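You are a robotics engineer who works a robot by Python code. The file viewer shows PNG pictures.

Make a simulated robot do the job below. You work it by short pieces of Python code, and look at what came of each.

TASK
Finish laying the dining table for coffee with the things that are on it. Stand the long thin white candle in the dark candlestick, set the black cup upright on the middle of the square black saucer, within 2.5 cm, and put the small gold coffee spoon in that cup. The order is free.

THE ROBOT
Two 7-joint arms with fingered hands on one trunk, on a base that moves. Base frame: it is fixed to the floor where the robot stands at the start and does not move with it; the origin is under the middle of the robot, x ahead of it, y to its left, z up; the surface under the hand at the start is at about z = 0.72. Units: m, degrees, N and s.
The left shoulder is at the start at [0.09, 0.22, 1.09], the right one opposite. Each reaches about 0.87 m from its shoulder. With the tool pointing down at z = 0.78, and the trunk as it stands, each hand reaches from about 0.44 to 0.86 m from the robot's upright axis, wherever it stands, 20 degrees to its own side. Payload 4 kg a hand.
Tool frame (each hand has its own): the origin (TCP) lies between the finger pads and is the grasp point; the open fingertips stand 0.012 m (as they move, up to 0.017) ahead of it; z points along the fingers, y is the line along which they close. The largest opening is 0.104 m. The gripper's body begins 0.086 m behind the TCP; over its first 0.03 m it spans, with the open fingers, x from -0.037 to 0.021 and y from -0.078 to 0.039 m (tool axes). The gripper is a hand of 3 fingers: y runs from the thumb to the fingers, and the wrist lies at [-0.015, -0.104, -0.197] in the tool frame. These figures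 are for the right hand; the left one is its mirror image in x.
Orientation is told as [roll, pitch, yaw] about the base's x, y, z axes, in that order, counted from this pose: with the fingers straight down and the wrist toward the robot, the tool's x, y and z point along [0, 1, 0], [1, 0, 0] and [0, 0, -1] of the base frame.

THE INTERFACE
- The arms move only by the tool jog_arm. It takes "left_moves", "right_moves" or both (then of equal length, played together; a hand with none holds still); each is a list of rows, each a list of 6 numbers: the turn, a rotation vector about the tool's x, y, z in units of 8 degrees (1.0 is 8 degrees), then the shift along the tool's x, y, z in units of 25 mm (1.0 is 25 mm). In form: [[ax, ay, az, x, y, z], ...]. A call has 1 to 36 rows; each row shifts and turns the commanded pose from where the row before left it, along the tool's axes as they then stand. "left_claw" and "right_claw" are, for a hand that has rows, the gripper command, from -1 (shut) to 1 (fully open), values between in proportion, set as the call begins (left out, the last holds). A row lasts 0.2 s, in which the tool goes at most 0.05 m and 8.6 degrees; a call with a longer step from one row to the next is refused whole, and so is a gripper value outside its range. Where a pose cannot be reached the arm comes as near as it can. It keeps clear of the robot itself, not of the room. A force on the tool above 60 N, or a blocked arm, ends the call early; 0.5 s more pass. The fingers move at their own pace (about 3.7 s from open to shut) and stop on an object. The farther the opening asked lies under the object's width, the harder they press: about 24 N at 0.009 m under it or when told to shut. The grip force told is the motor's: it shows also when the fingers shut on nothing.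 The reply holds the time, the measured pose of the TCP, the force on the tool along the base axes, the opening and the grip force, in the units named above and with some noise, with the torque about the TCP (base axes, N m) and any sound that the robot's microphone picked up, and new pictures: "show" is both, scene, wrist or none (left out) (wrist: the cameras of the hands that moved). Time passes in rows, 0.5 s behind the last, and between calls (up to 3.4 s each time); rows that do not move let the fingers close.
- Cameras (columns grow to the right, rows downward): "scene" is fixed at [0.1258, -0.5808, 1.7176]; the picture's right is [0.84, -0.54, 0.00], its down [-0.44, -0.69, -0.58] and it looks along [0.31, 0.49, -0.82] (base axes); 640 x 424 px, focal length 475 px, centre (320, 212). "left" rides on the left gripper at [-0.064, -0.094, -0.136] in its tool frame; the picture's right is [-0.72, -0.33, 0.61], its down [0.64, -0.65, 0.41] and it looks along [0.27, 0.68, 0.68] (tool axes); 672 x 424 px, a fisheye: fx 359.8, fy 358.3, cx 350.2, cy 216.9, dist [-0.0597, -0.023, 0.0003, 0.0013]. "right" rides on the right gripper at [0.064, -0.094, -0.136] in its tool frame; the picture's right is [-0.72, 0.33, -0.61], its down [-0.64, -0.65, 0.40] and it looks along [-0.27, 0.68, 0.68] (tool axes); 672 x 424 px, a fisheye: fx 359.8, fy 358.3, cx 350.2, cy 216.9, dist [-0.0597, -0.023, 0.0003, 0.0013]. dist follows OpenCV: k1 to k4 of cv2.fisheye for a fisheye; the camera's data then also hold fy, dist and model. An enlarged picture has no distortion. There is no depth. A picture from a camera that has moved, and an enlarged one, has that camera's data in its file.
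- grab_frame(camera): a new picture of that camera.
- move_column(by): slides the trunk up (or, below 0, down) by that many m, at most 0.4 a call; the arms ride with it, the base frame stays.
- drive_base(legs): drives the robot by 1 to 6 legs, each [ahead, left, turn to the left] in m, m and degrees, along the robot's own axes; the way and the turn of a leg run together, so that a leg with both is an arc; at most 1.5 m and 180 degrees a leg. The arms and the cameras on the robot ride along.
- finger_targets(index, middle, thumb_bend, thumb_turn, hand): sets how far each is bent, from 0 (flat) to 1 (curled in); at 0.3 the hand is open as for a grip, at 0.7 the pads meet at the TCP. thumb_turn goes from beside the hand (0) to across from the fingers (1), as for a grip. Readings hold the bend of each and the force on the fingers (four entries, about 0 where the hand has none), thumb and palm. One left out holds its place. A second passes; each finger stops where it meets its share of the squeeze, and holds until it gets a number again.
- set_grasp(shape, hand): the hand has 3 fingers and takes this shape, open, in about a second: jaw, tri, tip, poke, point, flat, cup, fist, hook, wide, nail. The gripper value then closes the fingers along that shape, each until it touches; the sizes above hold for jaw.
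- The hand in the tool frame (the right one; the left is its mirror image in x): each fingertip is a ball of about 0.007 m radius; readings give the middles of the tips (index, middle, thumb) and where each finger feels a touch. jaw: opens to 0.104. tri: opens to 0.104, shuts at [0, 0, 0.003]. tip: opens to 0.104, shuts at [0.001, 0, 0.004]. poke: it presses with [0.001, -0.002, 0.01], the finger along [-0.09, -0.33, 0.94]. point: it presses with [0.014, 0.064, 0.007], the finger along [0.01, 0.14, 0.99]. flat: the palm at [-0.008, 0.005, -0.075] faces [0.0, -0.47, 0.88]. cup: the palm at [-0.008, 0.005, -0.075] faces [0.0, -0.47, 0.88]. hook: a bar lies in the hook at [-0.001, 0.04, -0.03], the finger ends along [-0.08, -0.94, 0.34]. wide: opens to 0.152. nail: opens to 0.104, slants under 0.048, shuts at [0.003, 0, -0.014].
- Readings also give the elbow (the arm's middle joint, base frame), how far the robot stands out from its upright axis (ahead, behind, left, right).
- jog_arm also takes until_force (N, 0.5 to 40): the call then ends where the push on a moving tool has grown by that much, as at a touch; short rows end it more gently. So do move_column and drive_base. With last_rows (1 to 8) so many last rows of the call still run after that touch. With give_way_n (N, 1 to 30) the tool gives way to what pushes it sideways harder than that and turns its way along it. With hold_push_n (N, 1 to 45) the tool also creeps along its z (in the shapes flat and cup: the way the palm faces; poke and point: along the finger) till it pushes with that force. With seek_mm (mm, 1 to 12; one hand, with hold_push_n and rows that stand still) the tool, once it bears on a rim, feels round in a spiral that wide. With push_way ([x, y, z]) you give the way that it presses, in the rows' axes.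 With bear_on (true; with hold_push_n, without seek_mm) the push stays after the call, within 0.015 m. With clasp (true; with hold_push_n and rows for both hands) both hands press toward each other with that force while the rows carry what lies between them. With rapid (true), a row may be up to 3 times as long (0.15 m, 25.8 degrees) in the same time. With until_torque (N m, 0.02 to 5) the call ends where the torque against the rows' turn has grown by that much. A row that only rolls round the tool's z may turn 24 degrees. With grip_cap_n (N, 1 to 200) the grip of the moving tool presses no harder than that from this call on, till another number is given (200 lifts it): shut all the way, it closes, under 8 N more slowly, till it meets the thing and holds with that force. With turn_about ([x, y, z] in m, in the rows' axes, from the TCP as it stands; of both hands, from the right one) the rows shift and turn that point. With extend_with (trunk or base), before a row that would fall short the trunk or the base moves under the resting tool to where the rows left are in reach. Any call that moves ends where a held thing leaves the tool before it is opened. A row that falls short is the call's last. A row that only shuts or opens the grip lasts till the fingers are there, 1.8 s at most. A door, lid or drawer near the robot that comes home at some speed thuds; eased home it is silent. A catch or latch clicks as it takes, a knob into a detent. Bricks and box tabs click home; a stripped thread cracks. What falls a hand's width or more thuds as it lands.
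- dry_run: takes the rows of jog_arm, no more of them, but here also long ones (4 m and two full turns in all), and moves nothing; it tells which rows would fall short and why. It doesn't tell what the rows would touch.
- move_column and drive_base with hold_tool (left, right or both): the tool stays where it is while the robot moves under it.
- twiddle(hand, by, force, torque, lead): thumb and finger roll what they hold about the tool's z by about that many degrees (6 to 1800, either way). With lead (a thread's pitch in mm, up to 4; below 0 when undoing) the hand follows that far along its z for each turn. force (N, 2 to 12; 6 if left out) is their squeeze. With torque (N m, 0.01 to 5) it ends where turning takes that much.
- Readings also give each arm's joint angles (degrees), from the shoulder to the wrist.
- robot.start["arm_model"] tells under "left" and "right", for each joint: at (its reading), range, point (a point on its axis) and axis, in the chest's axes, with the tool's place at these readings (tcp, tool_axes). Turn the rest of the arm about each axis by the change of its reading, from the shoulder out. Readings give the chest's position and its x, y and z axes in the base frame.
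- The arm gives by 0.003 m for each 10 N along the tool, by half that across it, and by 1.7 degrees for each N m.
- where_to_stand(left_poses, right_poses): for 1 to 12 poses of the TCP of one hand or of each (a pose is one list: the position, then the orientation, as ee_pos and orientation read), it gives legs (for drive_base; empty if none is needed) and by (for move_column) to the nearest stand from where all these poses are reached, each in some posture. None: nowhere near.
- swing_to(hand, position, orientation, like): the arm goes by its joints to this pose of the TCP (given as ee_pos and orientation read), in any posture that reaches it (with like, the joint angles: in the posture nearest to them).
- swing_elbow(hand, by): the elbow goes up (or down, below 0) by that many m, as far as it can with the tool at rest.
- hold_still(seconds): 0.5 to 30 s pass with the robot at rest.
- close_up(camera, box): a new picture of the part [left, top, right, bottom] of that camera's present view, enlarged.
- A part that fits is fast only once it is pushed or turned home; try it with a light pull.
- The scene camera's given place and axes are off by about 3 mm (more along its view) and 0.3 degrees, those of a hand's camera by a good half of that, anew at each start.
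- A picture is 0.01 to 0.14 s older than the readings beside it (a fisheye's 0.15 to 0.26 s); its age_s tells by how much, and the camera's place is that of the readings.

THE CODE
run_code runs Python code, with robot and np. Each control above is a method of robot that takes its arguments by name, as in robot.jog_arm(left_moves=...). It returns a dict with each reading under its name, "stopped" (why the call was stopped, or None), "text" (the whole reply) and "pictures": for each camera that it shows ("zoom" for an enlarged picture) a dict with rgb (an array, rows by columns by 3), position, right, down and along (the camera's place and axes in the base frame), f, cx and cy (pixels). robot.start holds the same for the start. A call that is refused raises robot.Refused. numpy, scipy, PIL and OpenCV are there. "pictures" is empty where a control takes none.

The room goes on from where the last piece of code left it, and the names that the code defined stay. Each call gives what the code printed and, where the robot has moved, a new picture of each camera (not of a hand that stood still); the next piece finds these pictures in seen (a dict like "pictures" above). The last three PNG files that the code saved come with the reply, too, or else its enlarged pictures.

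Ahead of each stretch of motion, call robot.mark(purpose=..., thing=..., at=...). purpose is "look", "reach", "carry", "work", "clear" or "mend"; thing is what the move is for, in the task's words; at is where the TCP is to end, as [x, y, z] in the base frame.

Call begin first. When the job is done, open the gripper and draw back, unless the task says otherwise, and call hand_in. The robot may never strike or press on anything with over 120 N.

Request:
begin()

```text
The code runs in /workdir/runs/start0.
clock: 0.0
left_ee_pos: [0.5404, 0.0667, 1.0672]
left_orientation: [0.1, 0.1, 0.0]
left_ft_force: [-0.2, 1.1, 0.2]
left_moment: [-0.02, -0.01, 0.01]
left_opening: 0.1036
left_grip_force: 0.1
left_shape: jaw
left_bend: [0.3, 0.3, 0.3, 0.97]
left_finger forces: [0.0, 0.0, 0.0, 0.0, 0.0, 0.0]
left_fingertips: [[-0.0062, 0.0579, 0.0035], [0.0112, 0.0596, 0.0041], [0.0003, -0.0591, 0.0017]]
left_joint angles: [79.7, 44.7, -38.1, 111.6, 62.0, -110.8, 67.6]
left_elbow: [0.3828, 0.3524, 1.1028]
right_ee_pos: [0.456, -0.3329, 1.0694]
right_orientation: [0.1, 0.0, 0.0]
right_ft_force: [-0.2, 0.0, 0.8]
right_moment: [0.02, -0.01, -0.01]
right_opening: 0.1035
right_grip_force: 0.0
right_shape: jaw
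right_bend: [0.3, 0.3, 0.3, 0.97]
right_finger forces: [0.0, 0.1, 0.0, 0.1, 0.1, 0.1]
right_fingertips: [[0.0055, 0.0583, 0.0031], [-0.011, 0.059, 0.0043], [0.0006, -0.0587, 0.0014]]
right_joint angles: [25.9, 94.4, 9.8, 123.8, -90.3, 87.4, -138.4]
right_elbow: [0.136, -0.5386, 1.1238]
trunk travel left (down, up): [-0.489, 0.451]
robot x, y, heading: [-0.0032, -0.0009, 0.1]
stands out: [0.617, 0.306, 0.427, 0.607]
chest position: [0.0027, -0.0014, 1.0739]
chest axes: [[1.0, 0.0, -0.0023], [0.0, 1.0, 0.0012], [0.0023, -0.0012, 1.0]]
at 0 s; pictures: scene, right, left
```

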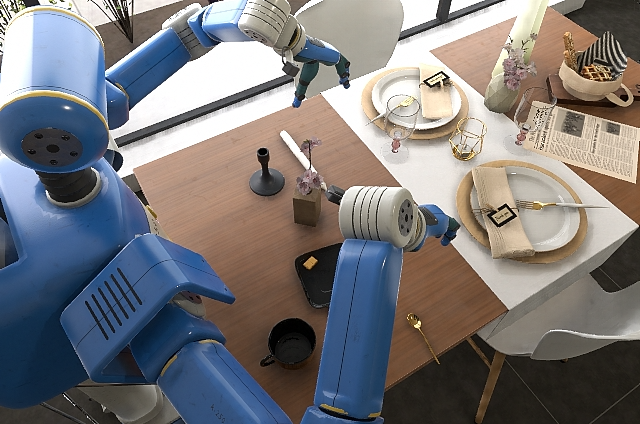

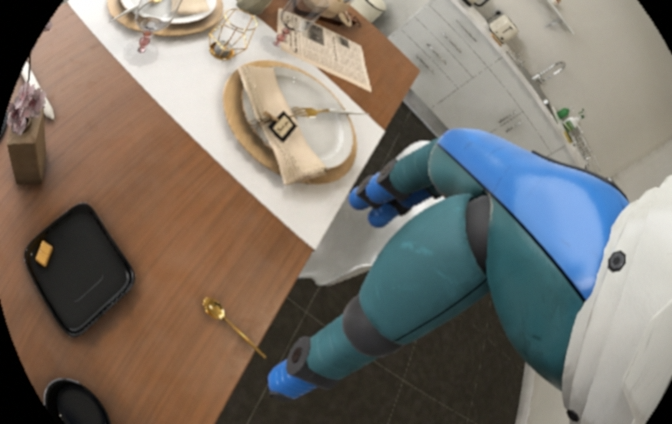

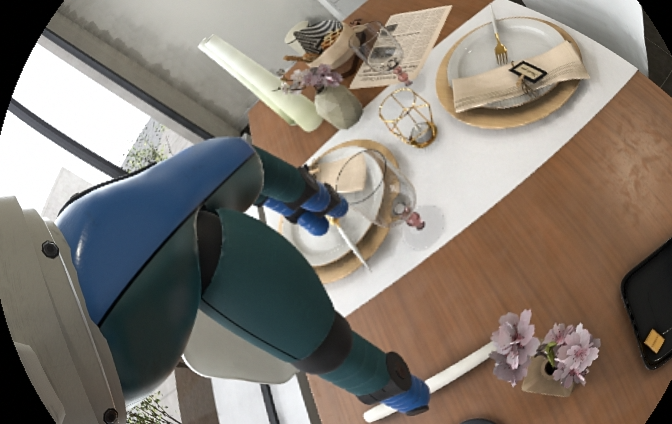

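```python
import numpy as np, cv2, json
from PIL import Image
S=robot.start
print(S.keys())
for k,v in S['pictures'].items():
    print(k,{a:(b if a!='rgb' else b.shape) for a,b in v.items()})
print(json.dumps(S['arm_model'],default=lambda o:o.tolist()))
z1=robot.close_up(camera='scene',box=[230,115,350,235])
z2=robot.close_up(camera='scene',box=[245,230,365,380])
z3=robot.close_up(camera='scene',box=[380,295,470,375])
for z in (z1,z2,z3):
    print({a:(b if a!='rgb' else b.shape) for a,b in z['pictures']['zoom'].items()})
```

```text
dict_keys(['stopped', 'text', 'clock', 'left_ee_pos', 'left_orientation', 'left_ft_force', 'left_moment', 'left_opening', 'left_grip_force', 'left_shape', 'left_bend', 'left_finger forces', 'left_fingertips', 'left_joint angles', 'left_elbow', 'right_ee_pos', 'right_orientation', 'right_ft_force', 'right_moment', 'right_opening', 'right_grip_force', 'right_shape', 'right_bend', 'right_finger forces', 'right_fingertips', 'right_joint angles', 'right_elbow', 'trunk travel left (down, up)', 'robot x, y, heading', 'stands out', 'chest position', 'chest axes', 'pictures', 'arm_model'])
scene {'position': array([ 0.1258, -0.5808,  1.7176]), 'right': array([ 0.842 , -0.5395,  0.    ]), 'down': array([-0.4401, -0.6868, -0.5785]), 'along': array([ 0.3121,  0.4871, -0.8157]), 'f': 475.1, 'cx': 320.0, 'cy': 212.0, 'age_s': 0.125, 'rgb': (424, 640, 3)}
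right {'position': array([ 0.3608, -0.27  ,  1.2055]), 'right': array([ 0.3277, -0.7198,  0.612 ]), 'down': array([-0.652 , -0.6411, -0.4049]), 'along': array([ 0.6838, -0.2663, -0.6794]), 'f': 359.8, 'cx': 350.2, 'cy': 216.9, 'fy': 358.3, 'dist': array([-0.0597, -0.023 ,  0.0003,  0.0013]), 'model': 'fisheye', 'age_s': 0.174, 'rgb': (424, 672, 3)}
left {'position': array([4.4710e-01, 8.0000e-04, 1.2036e+00]), 'right': array([-0.3284, -0.718 , -0.6137]), 'down': array([-0.6524,  0.6423, -0.4024]), 'along': array([ 0.6831,  0.2681, -0.6794]), 'f': 359.8, 'cx': 350.2, 'cy': 216.9, 'fy': 358.3, 'dist': array([-0.0597, -0.023 ,  0.0003,  0.0013]), 'model': 'fisheye', 'age_s': 0.255, 'rgb': (424, 672, 3)}
{"left": {"at": [79.66, 44.66, -38.05, 111.64, 62.02, -110.82, 67.63], "range": [[-66.0, 170.0], [-23.0, 147.0], [-147.0, 147.0], [2.0, 144.0], [-164.0, 164.0], [-115.0, 115.0], [-172.0, 172.0]], "point": [[0.0675, 0.1563, 0.0008], [0.0878, 0.2213, 0.017], [0.1716, 0.2681, 0.0156], [0.3798, 0.3553, 0.0284], [0.4157, 0.2723, 0.085], [0.4306, 0.0844, 0.1936], [0.4639, 0.0843, 0.1498]], "axis": [[0.0007, -0.9557, -0.2944], [0.1774, -0.2896, 0.9406], [-0.8729, -0.4878, 0.0144], [0.2487, -0.47, -0.8469], [-0.0683, 0.8637, -0.4994], [-0.7366, -0.3813, -0.5587], [-0.6047, 0.0012, 0.7965]], "slides": [false, false, false, false, false, false, false], "tcp": [0.5358, 0.069, -0.0032], "tool_axes": [[0.0001, 1.0, -0.0014], [1.0, -0.0001, 0.0036], [0.0036, -0.0014, -1.0]]}, "right": {"at": [25.89, 94.44, 9.77, 123.78, -90.32, 87.41, -138.41], "range": [[-66.0, 170.0], [-23.0, 147.0], [-147.0, 147.0], [2.0, 144.0], [-164.0, 164.0], [-115.0, 115.0], [-172.0, 172.0]], "point": [[0.0675, -0.1537, 0.0012], [0.0766, -0.2231, 0.0033], [0.0858, -0.3182, 0.0129], [0.1317, -0.536, 0.0523], [0.2114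, -0.4904, 0.1067], [0.3468, -0.346, 0.197], [0.3801, -0.3461, 0.1532]], "axis": [[-0.0007, -0.955, 0.2966], [-0.8987, -0.1295, -0.419], [0.0961, -0.9903, 0.1], [-0.5742, 0.0269, 0.8183], [0.6224, 0.6637, 0.4149], [-0.5288, 0.7474, -0.4023], [0.6046, -0.001, -0.7965]], "slides": [false, false, false, false, false, false, false], "tcp": [0.452, -0.3312, 0.0001], "tool_axes": [[0.0, 1.0, -0.0013], [1.0, 0.0, 0.0035], [0.0035, -0.0013, -1.0]]}}
{'position': array([ 0.1258, -0.5808,  1.7176]), 'right': array([ 0.842 , -0.5395,  0.    ]), 'down': array([-0.4401, -0.6868, -0.5785]), 'along': array([ 0.3121,  0.4871, -0.8157]), 'f': 1678.6, 'cx': 426.0, 'cy': 342.7, 'age_s': 0.125, 'rgb': (424, 640, 3)}
{'position': array([ 0.1258, -0.5808,  1.7176]), 'right': array([ 0.842 , -0.5395,  0.    ]), 'down': array([-0.4401, -0.6868, -0.5785]), 'along': array([ 0.3121,  0.4871, -0.8157]), 'f': 1342.8, 'cx': 362.4, 'cy': -50.9, 'age_s': 0.125, 'rgb': (424, 640, 3)}
{'position': array([ 0.1258, -0.5808,  1.7176]), 'right': array([ 0.842 , -0.5395,  0.    ]), 'down': array([-0.4401, -0.6868, -0.5785]), 'along': array([ 0.3121,  0.4871, -0.8157]), 'f': 2517.8, 'cx': -236.5, 'cy': -439.9, 'age_s': 0.125, 'rgb': (424, 640, 3)}
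at 0 s; pictures: 002_zoom.png, 003_zoom.png, 004_zoom.png
```

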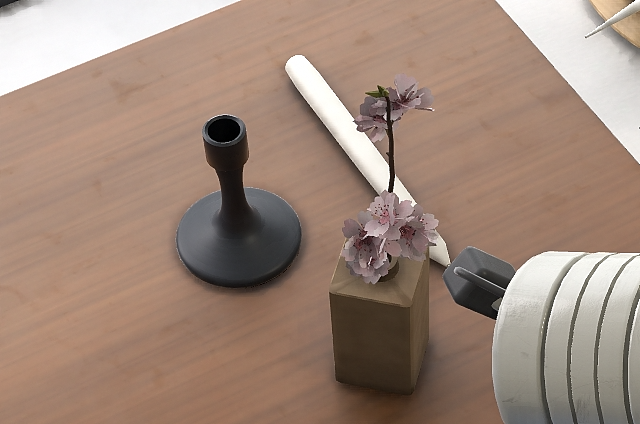

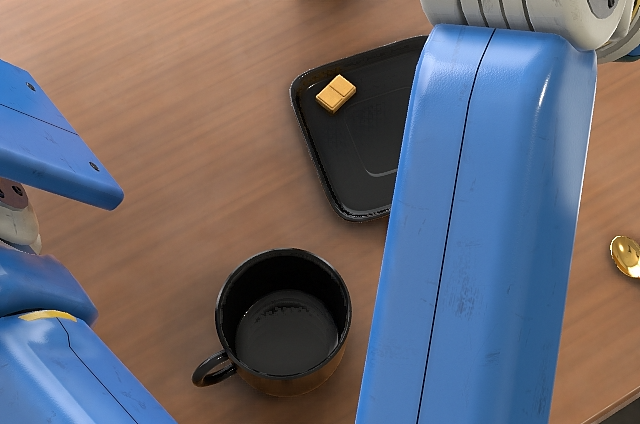

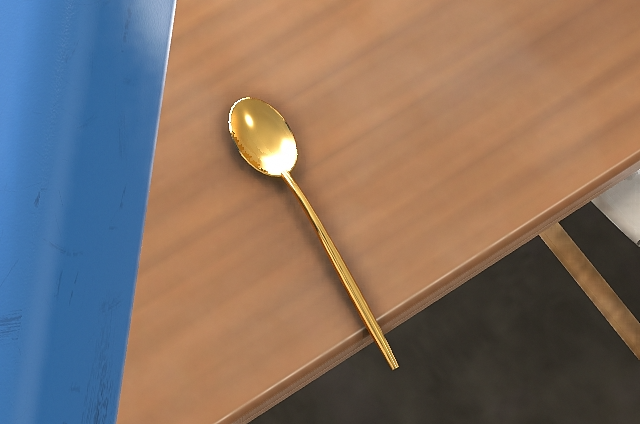

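```python
def ray(p,u,v):
    x=(u-p['cx'])/p['f']; y=(v-p['cy'])/p.get('fy',p['f'])
    if p.get('model')=='fisheye':
        td=np.hypot(x,y); k=p['dist']; t=td
        for _ in range(30):
            t-= (t*(1+k[0]*t**2+k[1]*t**4+k[2]*t**6+k[3]*t**8)-td)/(1+3*k[0]*t**2+5*k[1]*t**4+7*k[2]*t**6+9*k[3]*t**8)
        s=np.sin(t)/max(td,1e-9); d=np.array([x*s,y*s,np.cos(t)])
    else: d=np.array([x,y,1.0])
    d=d[0]*np.array(p['right'])+d[1]*np.array(p['down'])+d[2]*np.array(p['along'])
    return np.array(p['position']), d/np.linalg.norm(d)
def onz(p,u,v,z):
    o,d=ray(p,u,v); return o+d*(z-o[2])/d[2]
def proj(p,X):
    X=np.atleast_2d(X)-np.array(p['position'])
    A=np.array([p['right'],p['down'],p['along']]).T
    c=np.linalg.solve(A,X.T).T
    if p.get('model')=='fisheye':
        r=np.hypot(c[:,0],c[:,1]); t=np.arctan2(r,c[:,2]); k=p['dist']
        td=t*(1+k[0]*t**2+k[1]*t**4+k[2]*t**6+k[3]*t**8)
        x=c[:,0]/r*td; y=c[:,1]/r*td
    else: x=c[:,0]/c[:,2]; y=c[:,1]/c[:,2]
    return np.squeeze(np.c_[x*p['f']+p['cx'], y*p.get('fy',p['f'])+p['cy']])
def tri(*obs):
    A=np.zeros((3,3)); b=np.zeros(3); R=[]
    for p,u,v in obs:
        o,d=ray(p,u,v); M=np.eye(3)-np.outer(d,d); A+=M; b+=M@o; R.append((o,M))
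    X=np.linalg.solve(A,b)
    return X,[float(np.linalg.norm(M@(X-o))) for o,M in R]
np.set_printoptions(precision=4,suppress=True)
def zoom(cam,box): return robot.close_up(camera=cam,box=box)['pictures']['zoom']
Z1=z1['pictures']['zoom'];Z2=z2['pictures']['zoom'];Z3=z3['pictures']['zoom']
R1=zoom('right',[10,190,150,345]); R2=zoom('right',[180,280,290,375]); R3=zoom('right',[0,50,100,200])
for z in (R1,R2,R3):
    print({a:(b if a!='rgb' else b.shape) for a,b in z.items()})
```

```text
{'position': array([ 0.3608, -0.27  ,  1.2055]), 'right': array([ 0.3277, -0.7198,  0.612 ]), 'down': array([-0.652 , -0.6411, -0.4049]), 'along': array([ 0.6838, -0.2663, -0.6794]), 'f': 294.8, 'cx': 631.9, 'cy': 39.8, 'age_s': 0.174, 'rgb': (672, 672, 3)}
{'position': array([ 0.3608, -0.27  ,  1.2055]), 'right': array([ 0.3277, -0.7198,  0.612 ]), 'down': array([-0.652 , -0.6411, -0.4049]), 'along': array([ 0.6838, -0.2663, -0.6794]), 'f': 1658.4, 'cx': 955.6, 'cy': -259.8, 'age_s': 0.174, 'rgb': (672, 672, 3)}
{'position': array([ 0.3608, -0.27  ,  1.2055]), 'right': array([ 0.3277, -0.7198,  0.612 ]), 'down': array([-0.652 , -0.6411, -0.4049]), 'along': array([ 0.6838, -0.2663, -0.6794]), 'f': 322.3, 'cx': 691.2, 'cy': 691.2, 'age_s': 0.174, 'rgb': (672, 672, 3)}
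at 0 s; pictures: 005_zoom.png, 006_zoom.png, 007_zoom.png
```

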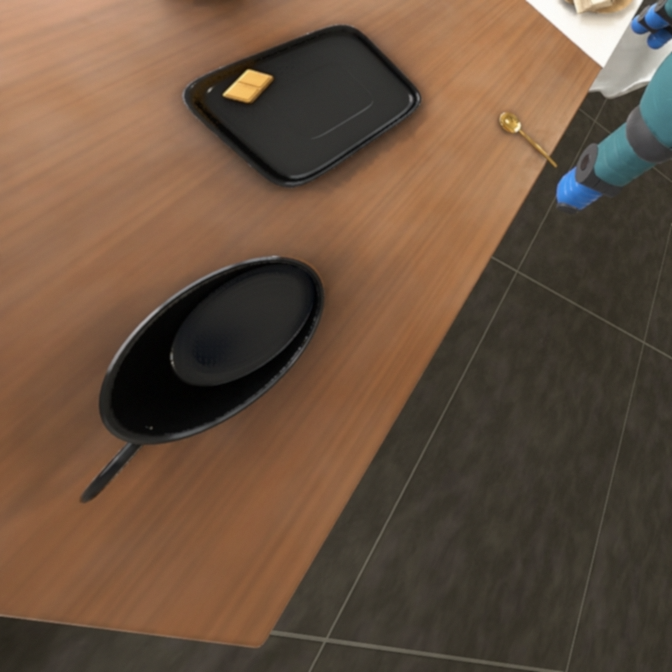

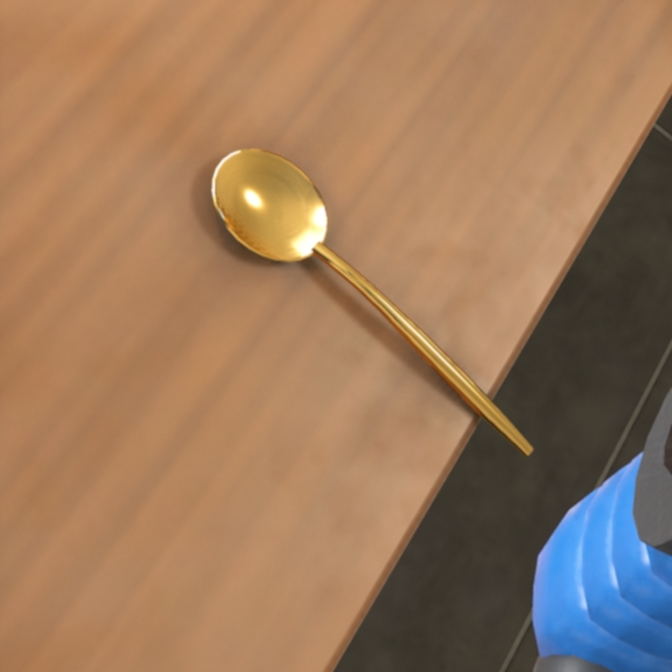

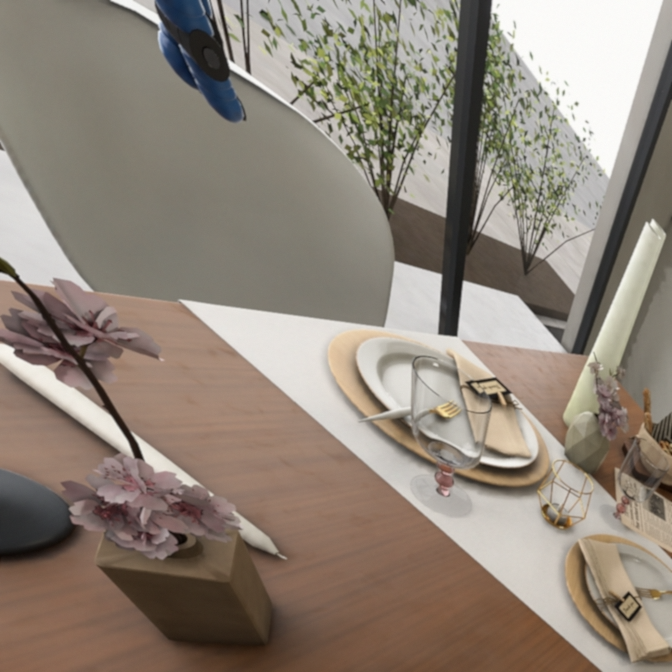

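```python
L1=zoom('left',[350,290,610,424]); Z4=zoom('scene',[240,140,300,200]); Z5=zoom('scene',[265,122,345,200])
```

```text
at 0 s; pictures: 008_zoom.png, 009_zoom.png, 010_zoom.png
```

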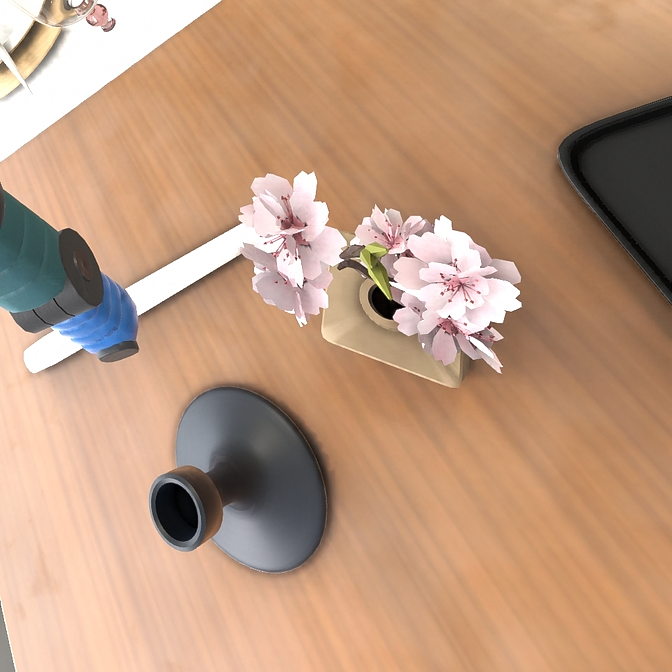

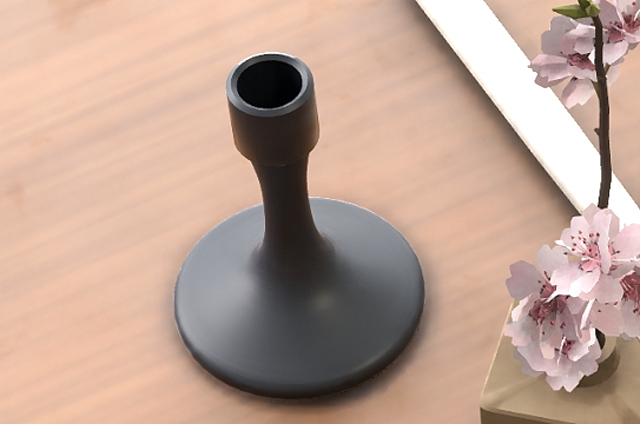

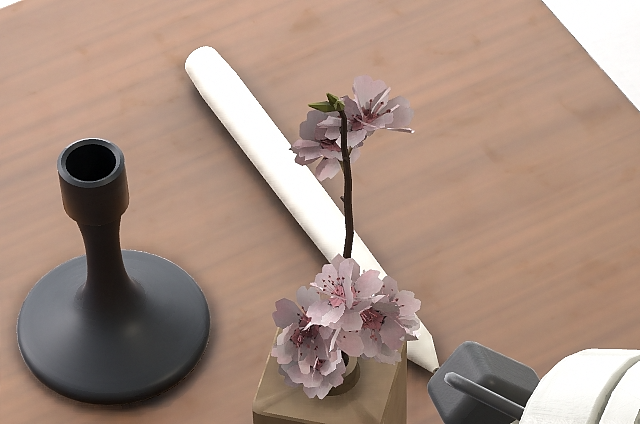

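```python
P0=S['pictures']
print('stick top',tri((Z4,270,84),(L1,178,511)))
print('stick top',tri((Z5,91,162),(L1,178,511)))
print('candle butt',tri((Z5,198,54),(L1,28,360)))
print('candle tip',tri((Z5,436,371),(R3,278,555)))
print('bud',tri((Z5,332,100),(L1,372,252),(R3,5,266)))
print('spoon end',tri((Z3,396,367),(R2,531,452)))
print('spoon neck',tri((Z3,285,174),(R2,318,247)))
print('spoon tip',tri((Z3,240,98),(R2,222,158)))
print('sweet',tri((Z2,336,91),(R1,248,85)))
print('vase corner', tri((Z1,331,291),(R3,97,565)), tri((Z1,412,393),(R3,268,644)))
print('runner corner',tri((P0['scene'],320,93),(R3,180,300)))
print('runner corner r',tri((P0['scene'],508,311),(R1,602,67)))
print('handle',tri((Z2,195,381),(R1,84,498)))
```

```text
stick top (array([0.4414, 0.1826, 0.834 ]), [0.0032133886875469085, 0.003213388687546976])
stick top (array([0.4414, 0.1825, 0.8343]), [0.003119160375404234, 0.003119160375404179])
candle butt (array([0.5748, 0.3296, 0.7064]), [0.00216279622374882, 0.0021627962237486084])
candle tip (array([ 0.5027, -0.0226,  0.8584]), [0.0027655950035197926, 0.002765595003519883])
bud (array([0.4723, 0.0091, 1.0115]), [0.002780039273825452, 0.0008831165639830837, 0.002247941574577119])
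spoon end (array([ 0.5174, -0.4476,  0.7013]), [0.0030475312057278957, 0.003047531205727899])
spoon neck (array([ 0.5323, -0.3598,  0.6999]), [0.002941576832137908, 0.0029415768321381566])
spoon tip (array([ 0.5384, -0.3223,  0.6982]), [0.0028232394780033023, 0.0028232394780034623])
sweet (array([ 0.414 , -0.0839,  0.6984]), [0.0029203078583826363, 0.002920307858382629])
vase corner (array([0.4307, 0.0087, 0.8501]), [0.003640294576747661, 0.0036402945767475907]) (array([0.4917, 0.0145, 0.6729]), [0.004092066853737764, 0.004092066853737797])
runner corner (array([0.72  , 0.349 , 0.7716]), [0.0013604824248785242, 0.001360482424878526])
runner corner r (array([ 0.7376, -0.4358,  0.6967]), [0.007395413527352114, 0.007395413527352399])
handle (array([ 0.188 , -0.2577,  0.752 ]), [0.001934500771907268, 0.0019345007719073423])
at 0 s; pictures: none, as the robot has not moved
```

```python
L2=zoom('left',[610,270,672,390]); R4=zoom('right',[15,215,85,290]); Z6=zoom('scene',[288,238,348,312])
```

```text
at 0 s; pictures: 011_zoom.png, 012_zoom.png, 013_zoom.png
```

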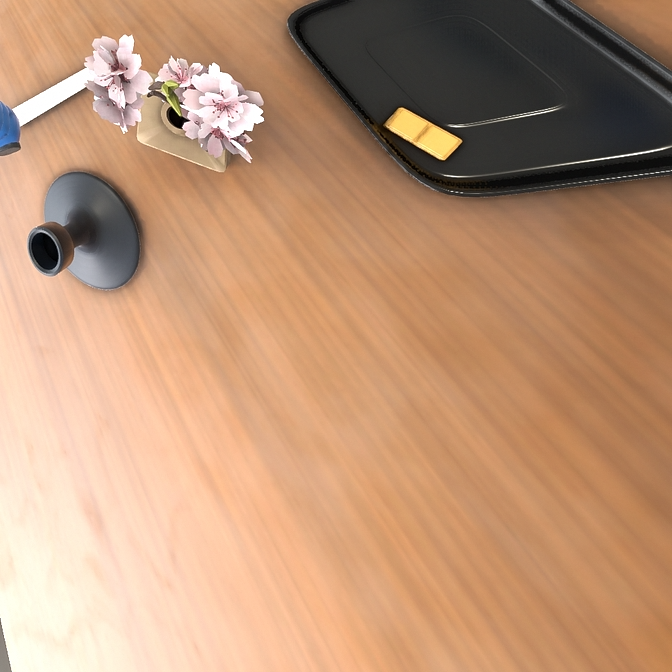

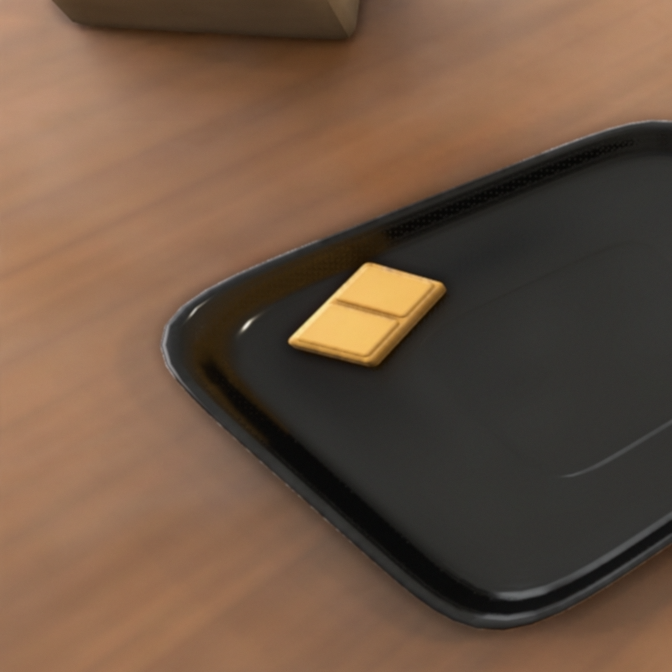

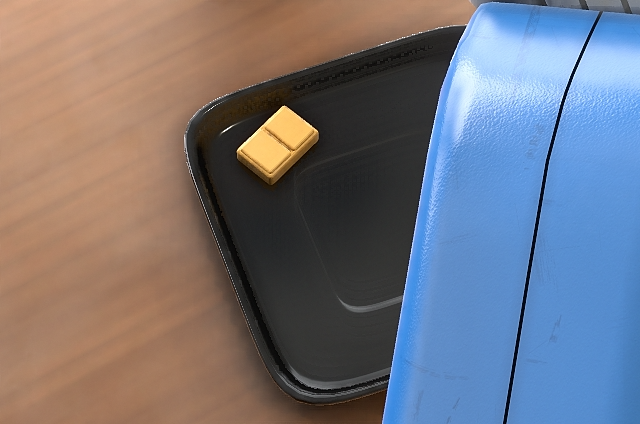

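```python
L3=zoom('left',[470,20,570,110]); R5=zoom('right',[250,80,350,160]); Z7=zoom('scene',[470,180,570,250])
```

```text
at 0 s; pictures: 014_zoom.png, 015_zoom.png, 016_zoom.png
```

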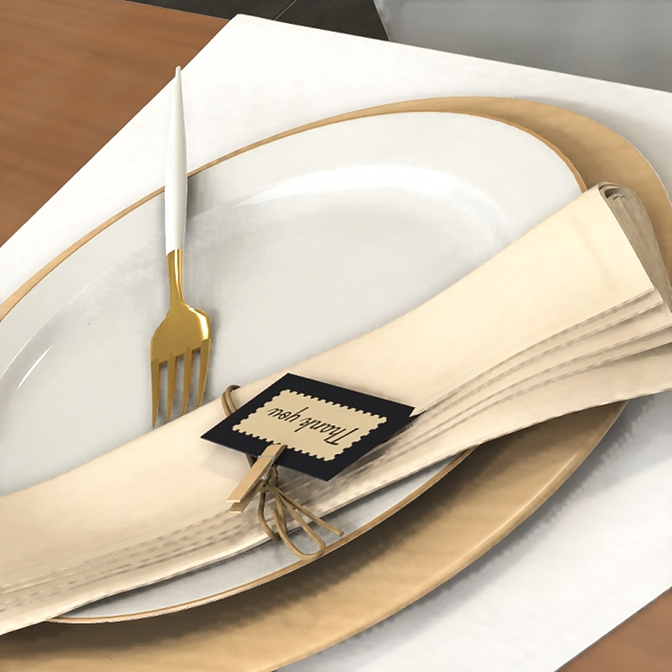

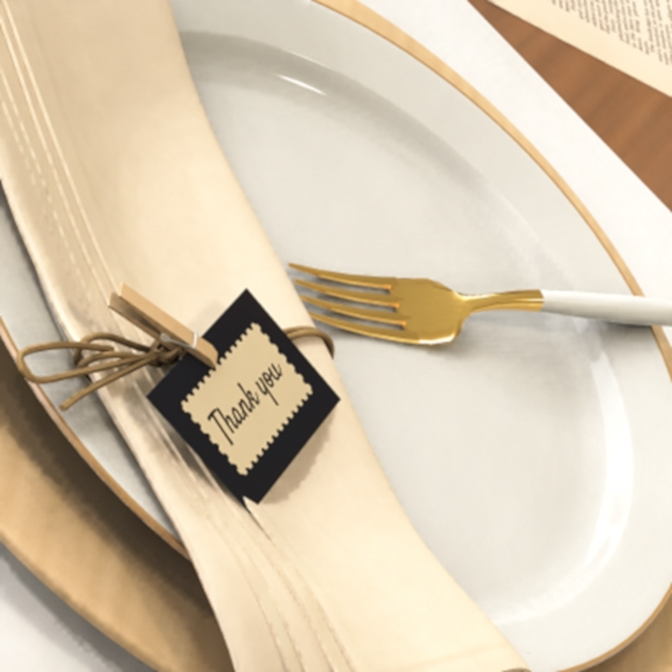

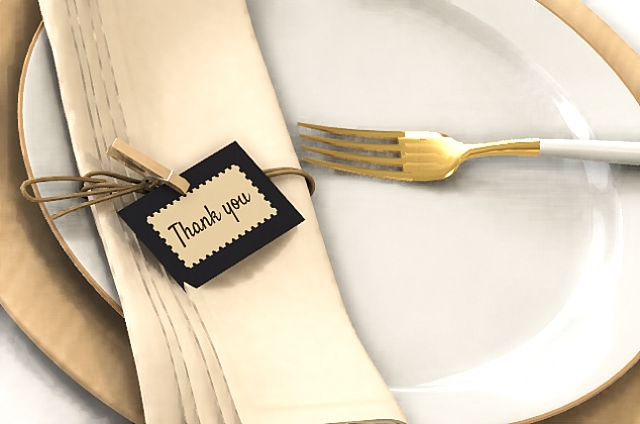

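```python
from scipy.optimize import least_squares
from scipy.spatial.transform import Rotation as Rot
for p in (Z1,Z2,Z3,Z4,Z5,Z6,Z7,P0['scene']): p['cam']='scene'
for p in (R1,R2,R3,R4,R5,P0['right']): p['cam']='right'
for p in (L1,L2,L3,P0['left']): p['cam']='left'
CAL={'scene':np.zeros(6),'left':np.zeros(6),'right':np.zeros(6)}
def cor(p,cal=None):
    c=(cal or CAL)[p['cam']]
    A=np.array([p['right'],p['down'],p['along']]).T
    q=dict(p); B=A@Rot.from_rotvec(c[:3]).as_matrix()
    q['right'],q['down'],q['along']=B.T; q['position']=np.array(p['position'])+A@c[3:]
    return q
ties={'A':[(Z7,236,140),(R5,247,288),(L3,200,437)],'B':[(Z7,305,220),(R5,341,399),(L3,288,373)],
'C':[(Z7,117,211),(R5,147,396),(L3,327,481)],'fer':[(Z7,540,147),(R5,542,300),(L3,175,250)],
'sweet':[(Z6,279,139),(R4,367,309),(L2,422,133)],'stick':[(Z4,270,84),(L1,178,511)],
'spend':[(Z3,396,367),(R2,531,452)],'spneck':[(Z3,285,174),(R2,318,247)],
'bud':[(Z5,332,102),(L1,372,256),(R3,3,265)]}
def BA(ties,extra=None):
    names=list(ties); X0=[tri(*ties[n])[0] for n in names]
    cams=['scene','left','right']
    def res(v):
        cal={c:v[6*i:6*i+6] for i,c in enumerate(cams)}
        r=[]
        for i,c in enumerate(cams):
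            k=1 if c=='scene' else 0.6
            r+=list(cal[c][:3]/np.radians(0.25*k))+list(cal[c][3:]/(np.array([0.0025,0.0025,0.004])*k))
        for j,n in enumerate(names):
            X=v[18+3*j:21+3*j]
            for p,u,w in ties[n]:
                r+=list((proj(cor(p,cal),X)-[u,w])/(1.5 if n!='bud' else 6))
        if extra: r+=list(extra(cal,{n:v[18+3*j:21+3*j] for j,n in enumerate(names)}))
        return np.array(r)
    s=least_squares(res,np.r_[np.zeros(18),np.ravel(X0)],x_scale=0.01)
    C=np.linalg.inv(s.jac.T@s.jac); sd=np.sqrt(np.diag(C))
    for i,c in enumerate(cams):
        CAL[c]=s.x[6*i:6*i+6]; print(c,np.degrees(CAL[c][:3]),CAL[c][3:])
    for j,n in enumerate(names): print(n,s.x[18+3*j:21+3*j],sd[18+3*j:21+3*j])
    print('cost',s.cost,np.round(s.fun[18:],1))
BA(ties)
```

```text
scene [ 0.3155 -0.1571 -0.3781] [ 0.0001 -0.0015  0.0024]
left [-0.0763 -0.0954 -0.0404] [-0.0006 -0.0001  0.0021]
right [-0.2143  0.102   0.0788] [ 0.0004  0.0015 -0.0016]
A [ 0.9056 -0.2249  0.7597] [0.0038 0.0016 0.0036]
B [ 0.9061 -0.2667  0.7524] [0.0038 0.0017 0.0036]
C [ 0.8341 -0.2275  0.7653] [0.0033 0.0015 0.0035]
fer [ 1.0101 -0.2944  0.7596] [0.0045 0.0018 0.0038]
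sweet [ 0.4072 -0.097   0.7372] [0.0016 0.0016 0.0038]
stick [0.441  0.1817 0.8434] [0.0018 0.0036 0.0052]
spend [ 0.5098 -0.4419  0.7263] [0.002  0.002  0.0037]
spneck [ 0.5224 -0.3572  0.7299] [0.002  0.0017 0.0039]
bud [0.4729 0.0122 1.0115] [0.0018 0.0022 0.003 ]
cost 7.175177564978703 [-0.2  0.1  0.1  0.1 -0.2 -0.1  0.  -0.4 -0.1  0.3 -0.1 -0.1  0.1  0.3
 -0.2 -0.2  0.  -0.1 -0.1 -0.4  0.5  0.1  0.2  0.5 -0.5  0.1  0.  -0.1
  0.1 -0.7  0.1  0.1 -0.1  0.2 -0.1  0.1  0.  -0.1  0.4 -0.2 -0.2  0.2
  0.9  0.4 -0.1  0.3 -0.2 -0.1]
at 0 s; pictures: none, as the robot has not moved
```

```python
def zoom(cam,box):
    p=robot.close_up(camera=cam,box=box)['pictures']['zoom']; p['cam']=cam; return p
def T(*obs): return tri(*[(cor(p),u,v) for p,u,v in obs])
def O(p,u,v,z): return onz(cor(p),u,v,z)
print('butt',T((Z5,198,54),(L1,28,360)),O(Z5,198,54,.73),O(L1,28,360,.73))
print('tip',T((Z5,436,371),(R3,278,555)),O(Z5,436,371,.73),O(R3,278,555,.73))
print('stick base', [O(Z4,u,v,.725) for u,v in [(175,300),(425,292),(300,396),(300,198)]])
print('stick base L', [O(L1,u,v,.725) for u,v in [(177,440),(327,510),(230,386),(275,572)]])
print('socket in', [O(Z4,u,v,.843) for u,v in [(237,85),(302,83),(270,60),(270,109)]])
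print('socket out', [O(Z4,u,v,.843) for u,v in [(227,88),(314,84)]])
print('vase', T((Z1,331,291),(R3,97,565),(L1,323,338)), O(Z1,412,393,.72),O(Z1,335,381,.72),O(Z1,429,343,.72))
print('table edge',O(Z3,215,423,.72),O(Z3,639,150,.72),O(R1,262,646,.72),O(R1,0,614,.72),O(P0['scene'],133,169,.72),O(P0['scene'],320,93,.72))
Z8=zoom('scene',[255,310,325,375]); R6=zoom('right',[40,375,112,424]); Z9=zoom('scene',[272,124,312,164])
```

```text
butt (array([0.5668, 0.3159, 0.7327]), [0.0012469680718363706, 0.0012469680718362897]) [0.5672 0.3194 0.73  ] [0.5684 0.3168 0.73  ]
tip (array([0.565 , 0.0804, 0.7139]), [0.0002977390437584199, 0.0002977390437586282]) [0.5583 0.07   0.73  ] [0.558  0.0688 0.73  ]
stick base [array([0.4001, 0.2058, 0.725 ]), array([0.4825, 0.1586, 0.725 ]), array([0.4183, 0.14  , 0.725 ]), array([0.4648, 0.2255, 0.725 ])]
stick base L [array([0.4723, 0.2185, 0.725 ]), array([0.4099, 0.1457, 0.725 ]), array([0.485 , 0.1624, 0.725 ]), array([0.3948, 0.1953, 0.725 ])]
socket in [array([0.431 , 0.1878, 0.843 ]), array([0.4508, 0.1765, 0.843 ]), array([0.4465, 0.1922, 0.843 ]), array([0.4354, 0.1716, 0.843 ])]
socket out [array([0.4273, 0.1884, 0.843 ]), array([0.4541, 0.1738, 0.843 ])]
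vase (array([0.4667, 0.0857, 0.7493]), [0.002244633330499998, 0.015112907476228215, 0.0155330949682697]) [ 0.4781 -0.0069  0.72  ] [0.4368 0.0314 0.72  ] [0.512  0.0238 0.72  ]
table edge [ 0.438  -0.4201  0.72  ] [ 0.6578 -0.4256  0.72  ] [ 0.1298 -0.4161  0.72  ] [ 0.1329 -0.2658  0.72  ] [0.1516 0.4235 0.72  ] [0.7562 0.415  0.72  ]
at 0 s; pictures: 017_zoom.png, 018_zoom.png, 019_zoom.png
```

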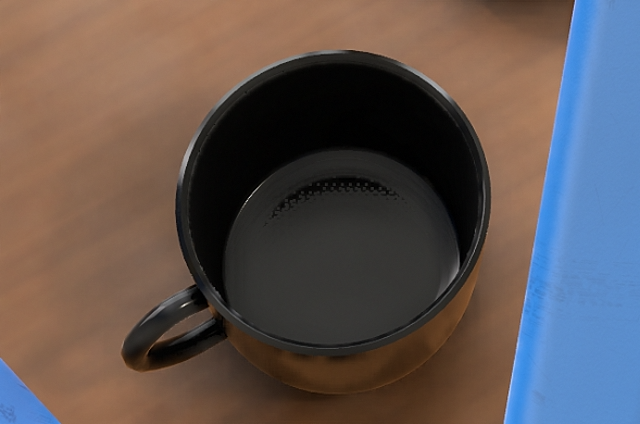

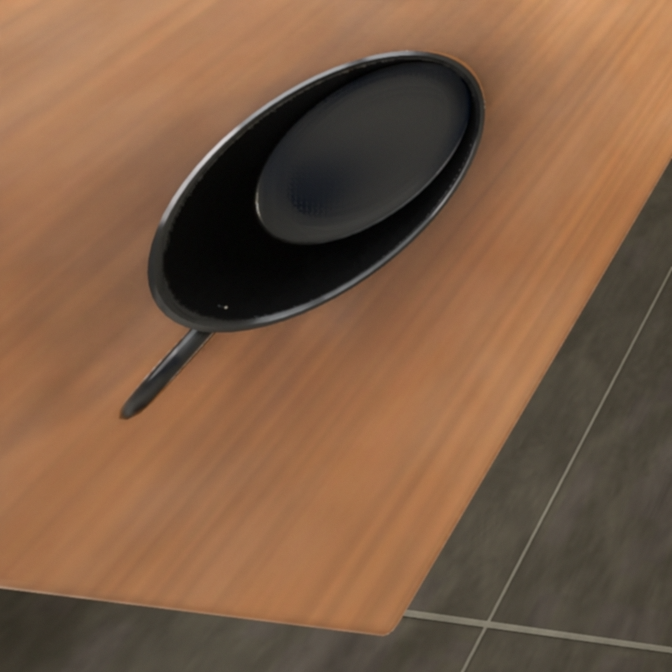

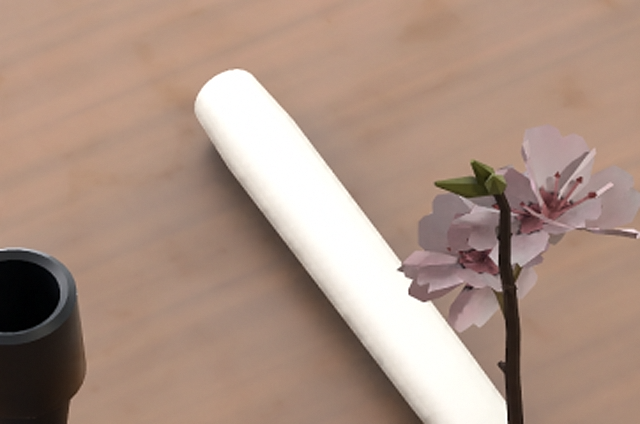

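```python
def fitcircle(obs,x0,fixz=None):
    def res(v):
        z=v[2] if fixz is None else fixz
        return [np.linalg.norm(O(p,u,w,z)[:2]-v[:2])-v[3] for p,pts in obs for u,w in pts]
    s=least_squares(res,x0); return s.x,np.round(s.fun*1000,1)
rimZ=[(176,205),(190,148),(240,82),(340,50),(420,73),(475,135),(491,200),(470,276),(400,340),(330,356),(260,338),(200,285)]
rimR=[(148,275),(165,212),(230,132),(320,75),(410,51),(470,70),(485,110),(455,188),(380,266),(300,315),(225,332),(170,315)]
print('rim',fitcircle([(Z8,rimZ),(R6,rimR)],[.26,-.28,.78,.045]))
botZ=[(224,260),(245,200),(290,163),(345,149),(410,170),(450,220),(460,262)]
botR=[(256,200),(280,140),(350,80),(420,61),(468,95),(440,165),(380,222),(310,244),(270,230)]
print('inner bottom',fitcircle([(Z8,botZ),(R6,botR)],[.26,-.28,.73,.035]))
print('outer bottom',fitcircle([(Z8,[(230,340),(270,376),(335,394),(400,377),(450,335),(475,285)])],[.26,-.28,.73,.035],fixz=.73))
print('handle',T((Z8,123,352),(R6,123,416)),T((Z8,200,292),(R6,200,332)))
print('candle edges',[O(Z9,u,v,.731) for u,v in [(195,110),(250,72),(232,173),(290,118),(420,420),(400,262),(505,402)]])
print('candle edges L',[O(L1,u,v,.731) for u,v in [(24,352),(34,373),(128,287),(139,314),(240,224),(243,254)]])
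print('saucer',[O(R1,u,v,.733) for u,v in [(200,78),(320,28),(360,32),(418,90),(415,110),(305,182),(275,181),(187,108)]])
print('saucer Z6',[O(Z6,u,v,.733) for u,v in [(220,98),(425,30),(187,160),(270,378),(385,393)]])
print('sweet',[O(Z6,u,v,.737) for u,v in [(237,152),(284,105),(319,129),(272,177)]])
print('spoon',[O(Z3,u,v,.727) for u,v in [(240,98),(285,174),(320,228),(350,283),(376,330),(396,367)]],[O(R2,u,v,.727) for u,v in [(222,158),(318,247),(380,300),(432,352),(485,405),(531,452)]])
print('bowl w',O(R2,235,235,.728),O(R2,300,170,.728),'handle w',O(R2,426,358,.725)-O(R2,439,346,.725))
print('edge',O(R2,485,412,.72),O(R2,335,671,.72),O(R2,671,100,.72))
Z10=zoom('scene',[402,308,448,368]); R7=zoom('right',[198,290,272,364])
```

```text
rim (array([ 0.2667, -0.2558,  0.789 ,  0.0484]), array([ 0.4, -0. ,  0.6,  0.2, -0.1, -0.6, -0.1,  0.1,  0.3,  0.2, -0.4,
       -0.2, -0.1, -0.2,  0. , -0.7, -0.1,  0.6,  0.5, -0.5, -0.5,  0.5,
        0.2, -0.4]))
inner bottom (array([ 0.2664, -0.2554,  0.7304,  0.0383]), array([-0.2,  0.3,  0. ,  0.3, -0.2, -0.4,  0.1, -0.7, -0.5,  0.7,  0.4,
       -0.1, -1.4,  1.6,  0.7, -0.7]))
outer bottom (array([ 0.2677, -0.2528,  0.73  ,  0.0444]), array([-0.2,  0.1,  0.3, -0.2, -0.3,  0.2]))
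handle (array([ 0.1905, -0.2575,  0.7717]), [0.0003874243569906918, 0.00038742435699072494]) (array([ 0.2174, -0.2583,  0.7871]), [0.00042756062269595557, 0.0004275606226958499])
candle edges [array([0.5561, 0.3135, 0.731 ]), array([0.576 , 0.3181, 0.731 ]), array([0.5528, 0.2875, 0.731 ]), array([0.5765, 0.2971, 0.731 ]), array([0.5503, 0.1845, 0.731 ]), array([0.5745, 0.2353, 0.731 ]), array([0.5722, 0.178 , 0.731 ])]
candle edges L [array([0.5753, 0.3175, 0.731 ]), array([0.5569, 0.3144, 0.731 ]), array([0.5739, 0.1977, 0.731 ]), array([0.5527, 0.1994, 0.731 ]), array([0.5685, 0.0888, 0.731 ]), array([0.55  , 0.0999, 0.731 ])]
saucer [array([ 0.3938, -0.0669,  0.733 ]), array([ 0.4901, -0.0841,  0.733 ]), array([ 0.5119, -0.1132,  0.733 ]), array([ 0.4915, -0.2138,  0.733 ]), array([ 0.4694, -0.2293,  0.733 ]), array([ 0.3604, -0.2037,  0.733 ]), array([ 0.3513, -0.1841,  0.733 ]), array([ 0.3698, -0.0843,  0.733 ])]
saucer Z6 [array([ 0.3981, -0.0652,  0.733 ]), array([ 0.4889, -0.0829,  0.733 ]), array([ 0.3715, -0.0832,  0.733 ]), array([ 0.3498, -0.184 ,  0.733 ]), array([ 0.3843, -0.2133,  0.733 ])]
sweet [array([ 0.3898, -0.093 ,  0.737 ]), array([ 0.4178, -0.0843,  0.737 ]), array([ 0.424 , -0.1017,  0.737 ]), array([ 0.3959, -0.1105,  0.737 ])]
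spoon [array([ 0.5285, -0.3204,  0.727 ]), array([ 0.5233, -0.3566,  0.727 ]), array([ 0.5207, -0.3821,  0.727 ]), array([ 0.5162, -0.4063,  0.727 ]), array([ 0.5126, -0.4265,  0.727 ]), array([ 0.5097, -0.442 ,  0.727 ])] [array([ 0.5287, -0.322 ,  0.727 ]), array([ 0.5235, -0.3578,  0.727 ]), array([ 0.521 , -0.3807,  0.727 ]), array([ 0.5172, -0.4014,  0.727 ]), array([ 0.5133, -0.4227,  0.727 ]), array([ 0.5096, -0.4417,  0.727 ])]
bowl w [ 0.5137 -0.3371  0.728 ] [ 0.5376 -0.3411  0.728 ] handle w [-0.0046  0.0015  0.    ]
edge [ 0.5139 -0.426   0.72  ] [ 0.4414 -0.4247  0.72  ] [ 0.6287 -0.4297  0.72  ]
at 0 s; pictures: 020_zoom.png, 021_zoom.png
```

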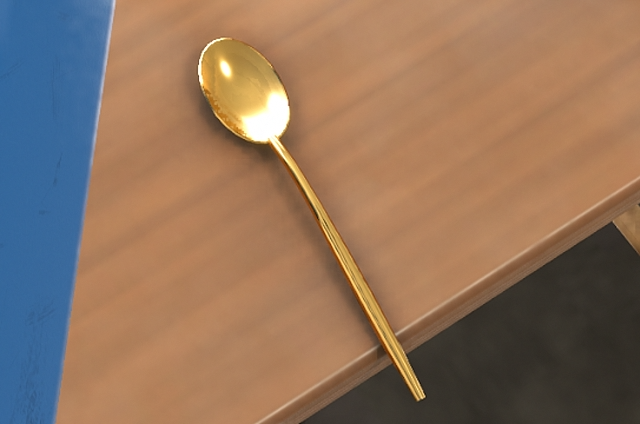

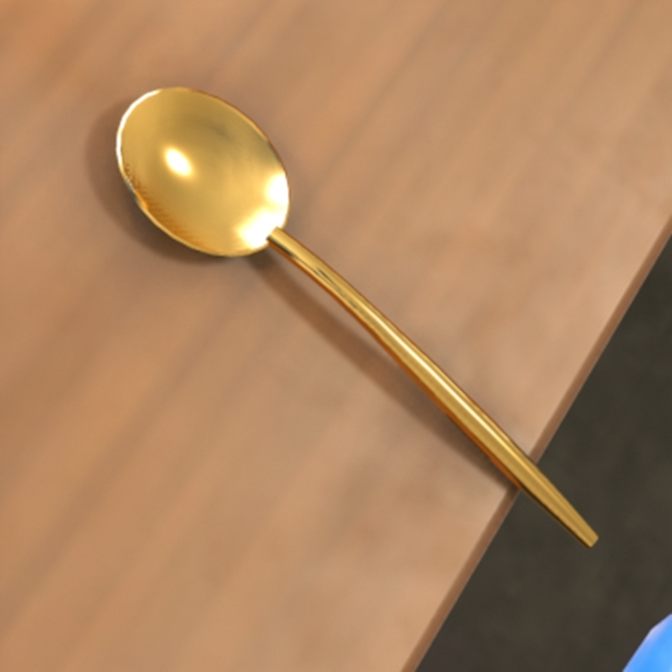

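```python
H1=zoom('scene',[235,0,365,115])
H2=zoom('right',[30,0,110,60])
H3=zoom('left',[600,0,672,80])
for h in (H1,H2,H3): print(h['f'],h['cx'],h['cy'])
```

```text
1751.5 393.7 781.6
439.8 943.0 943.0
417.2 -222.9 894.6
at 0 s; pictures: 022_zoom.png, 023_zoom.png, 024_zoom.png
```

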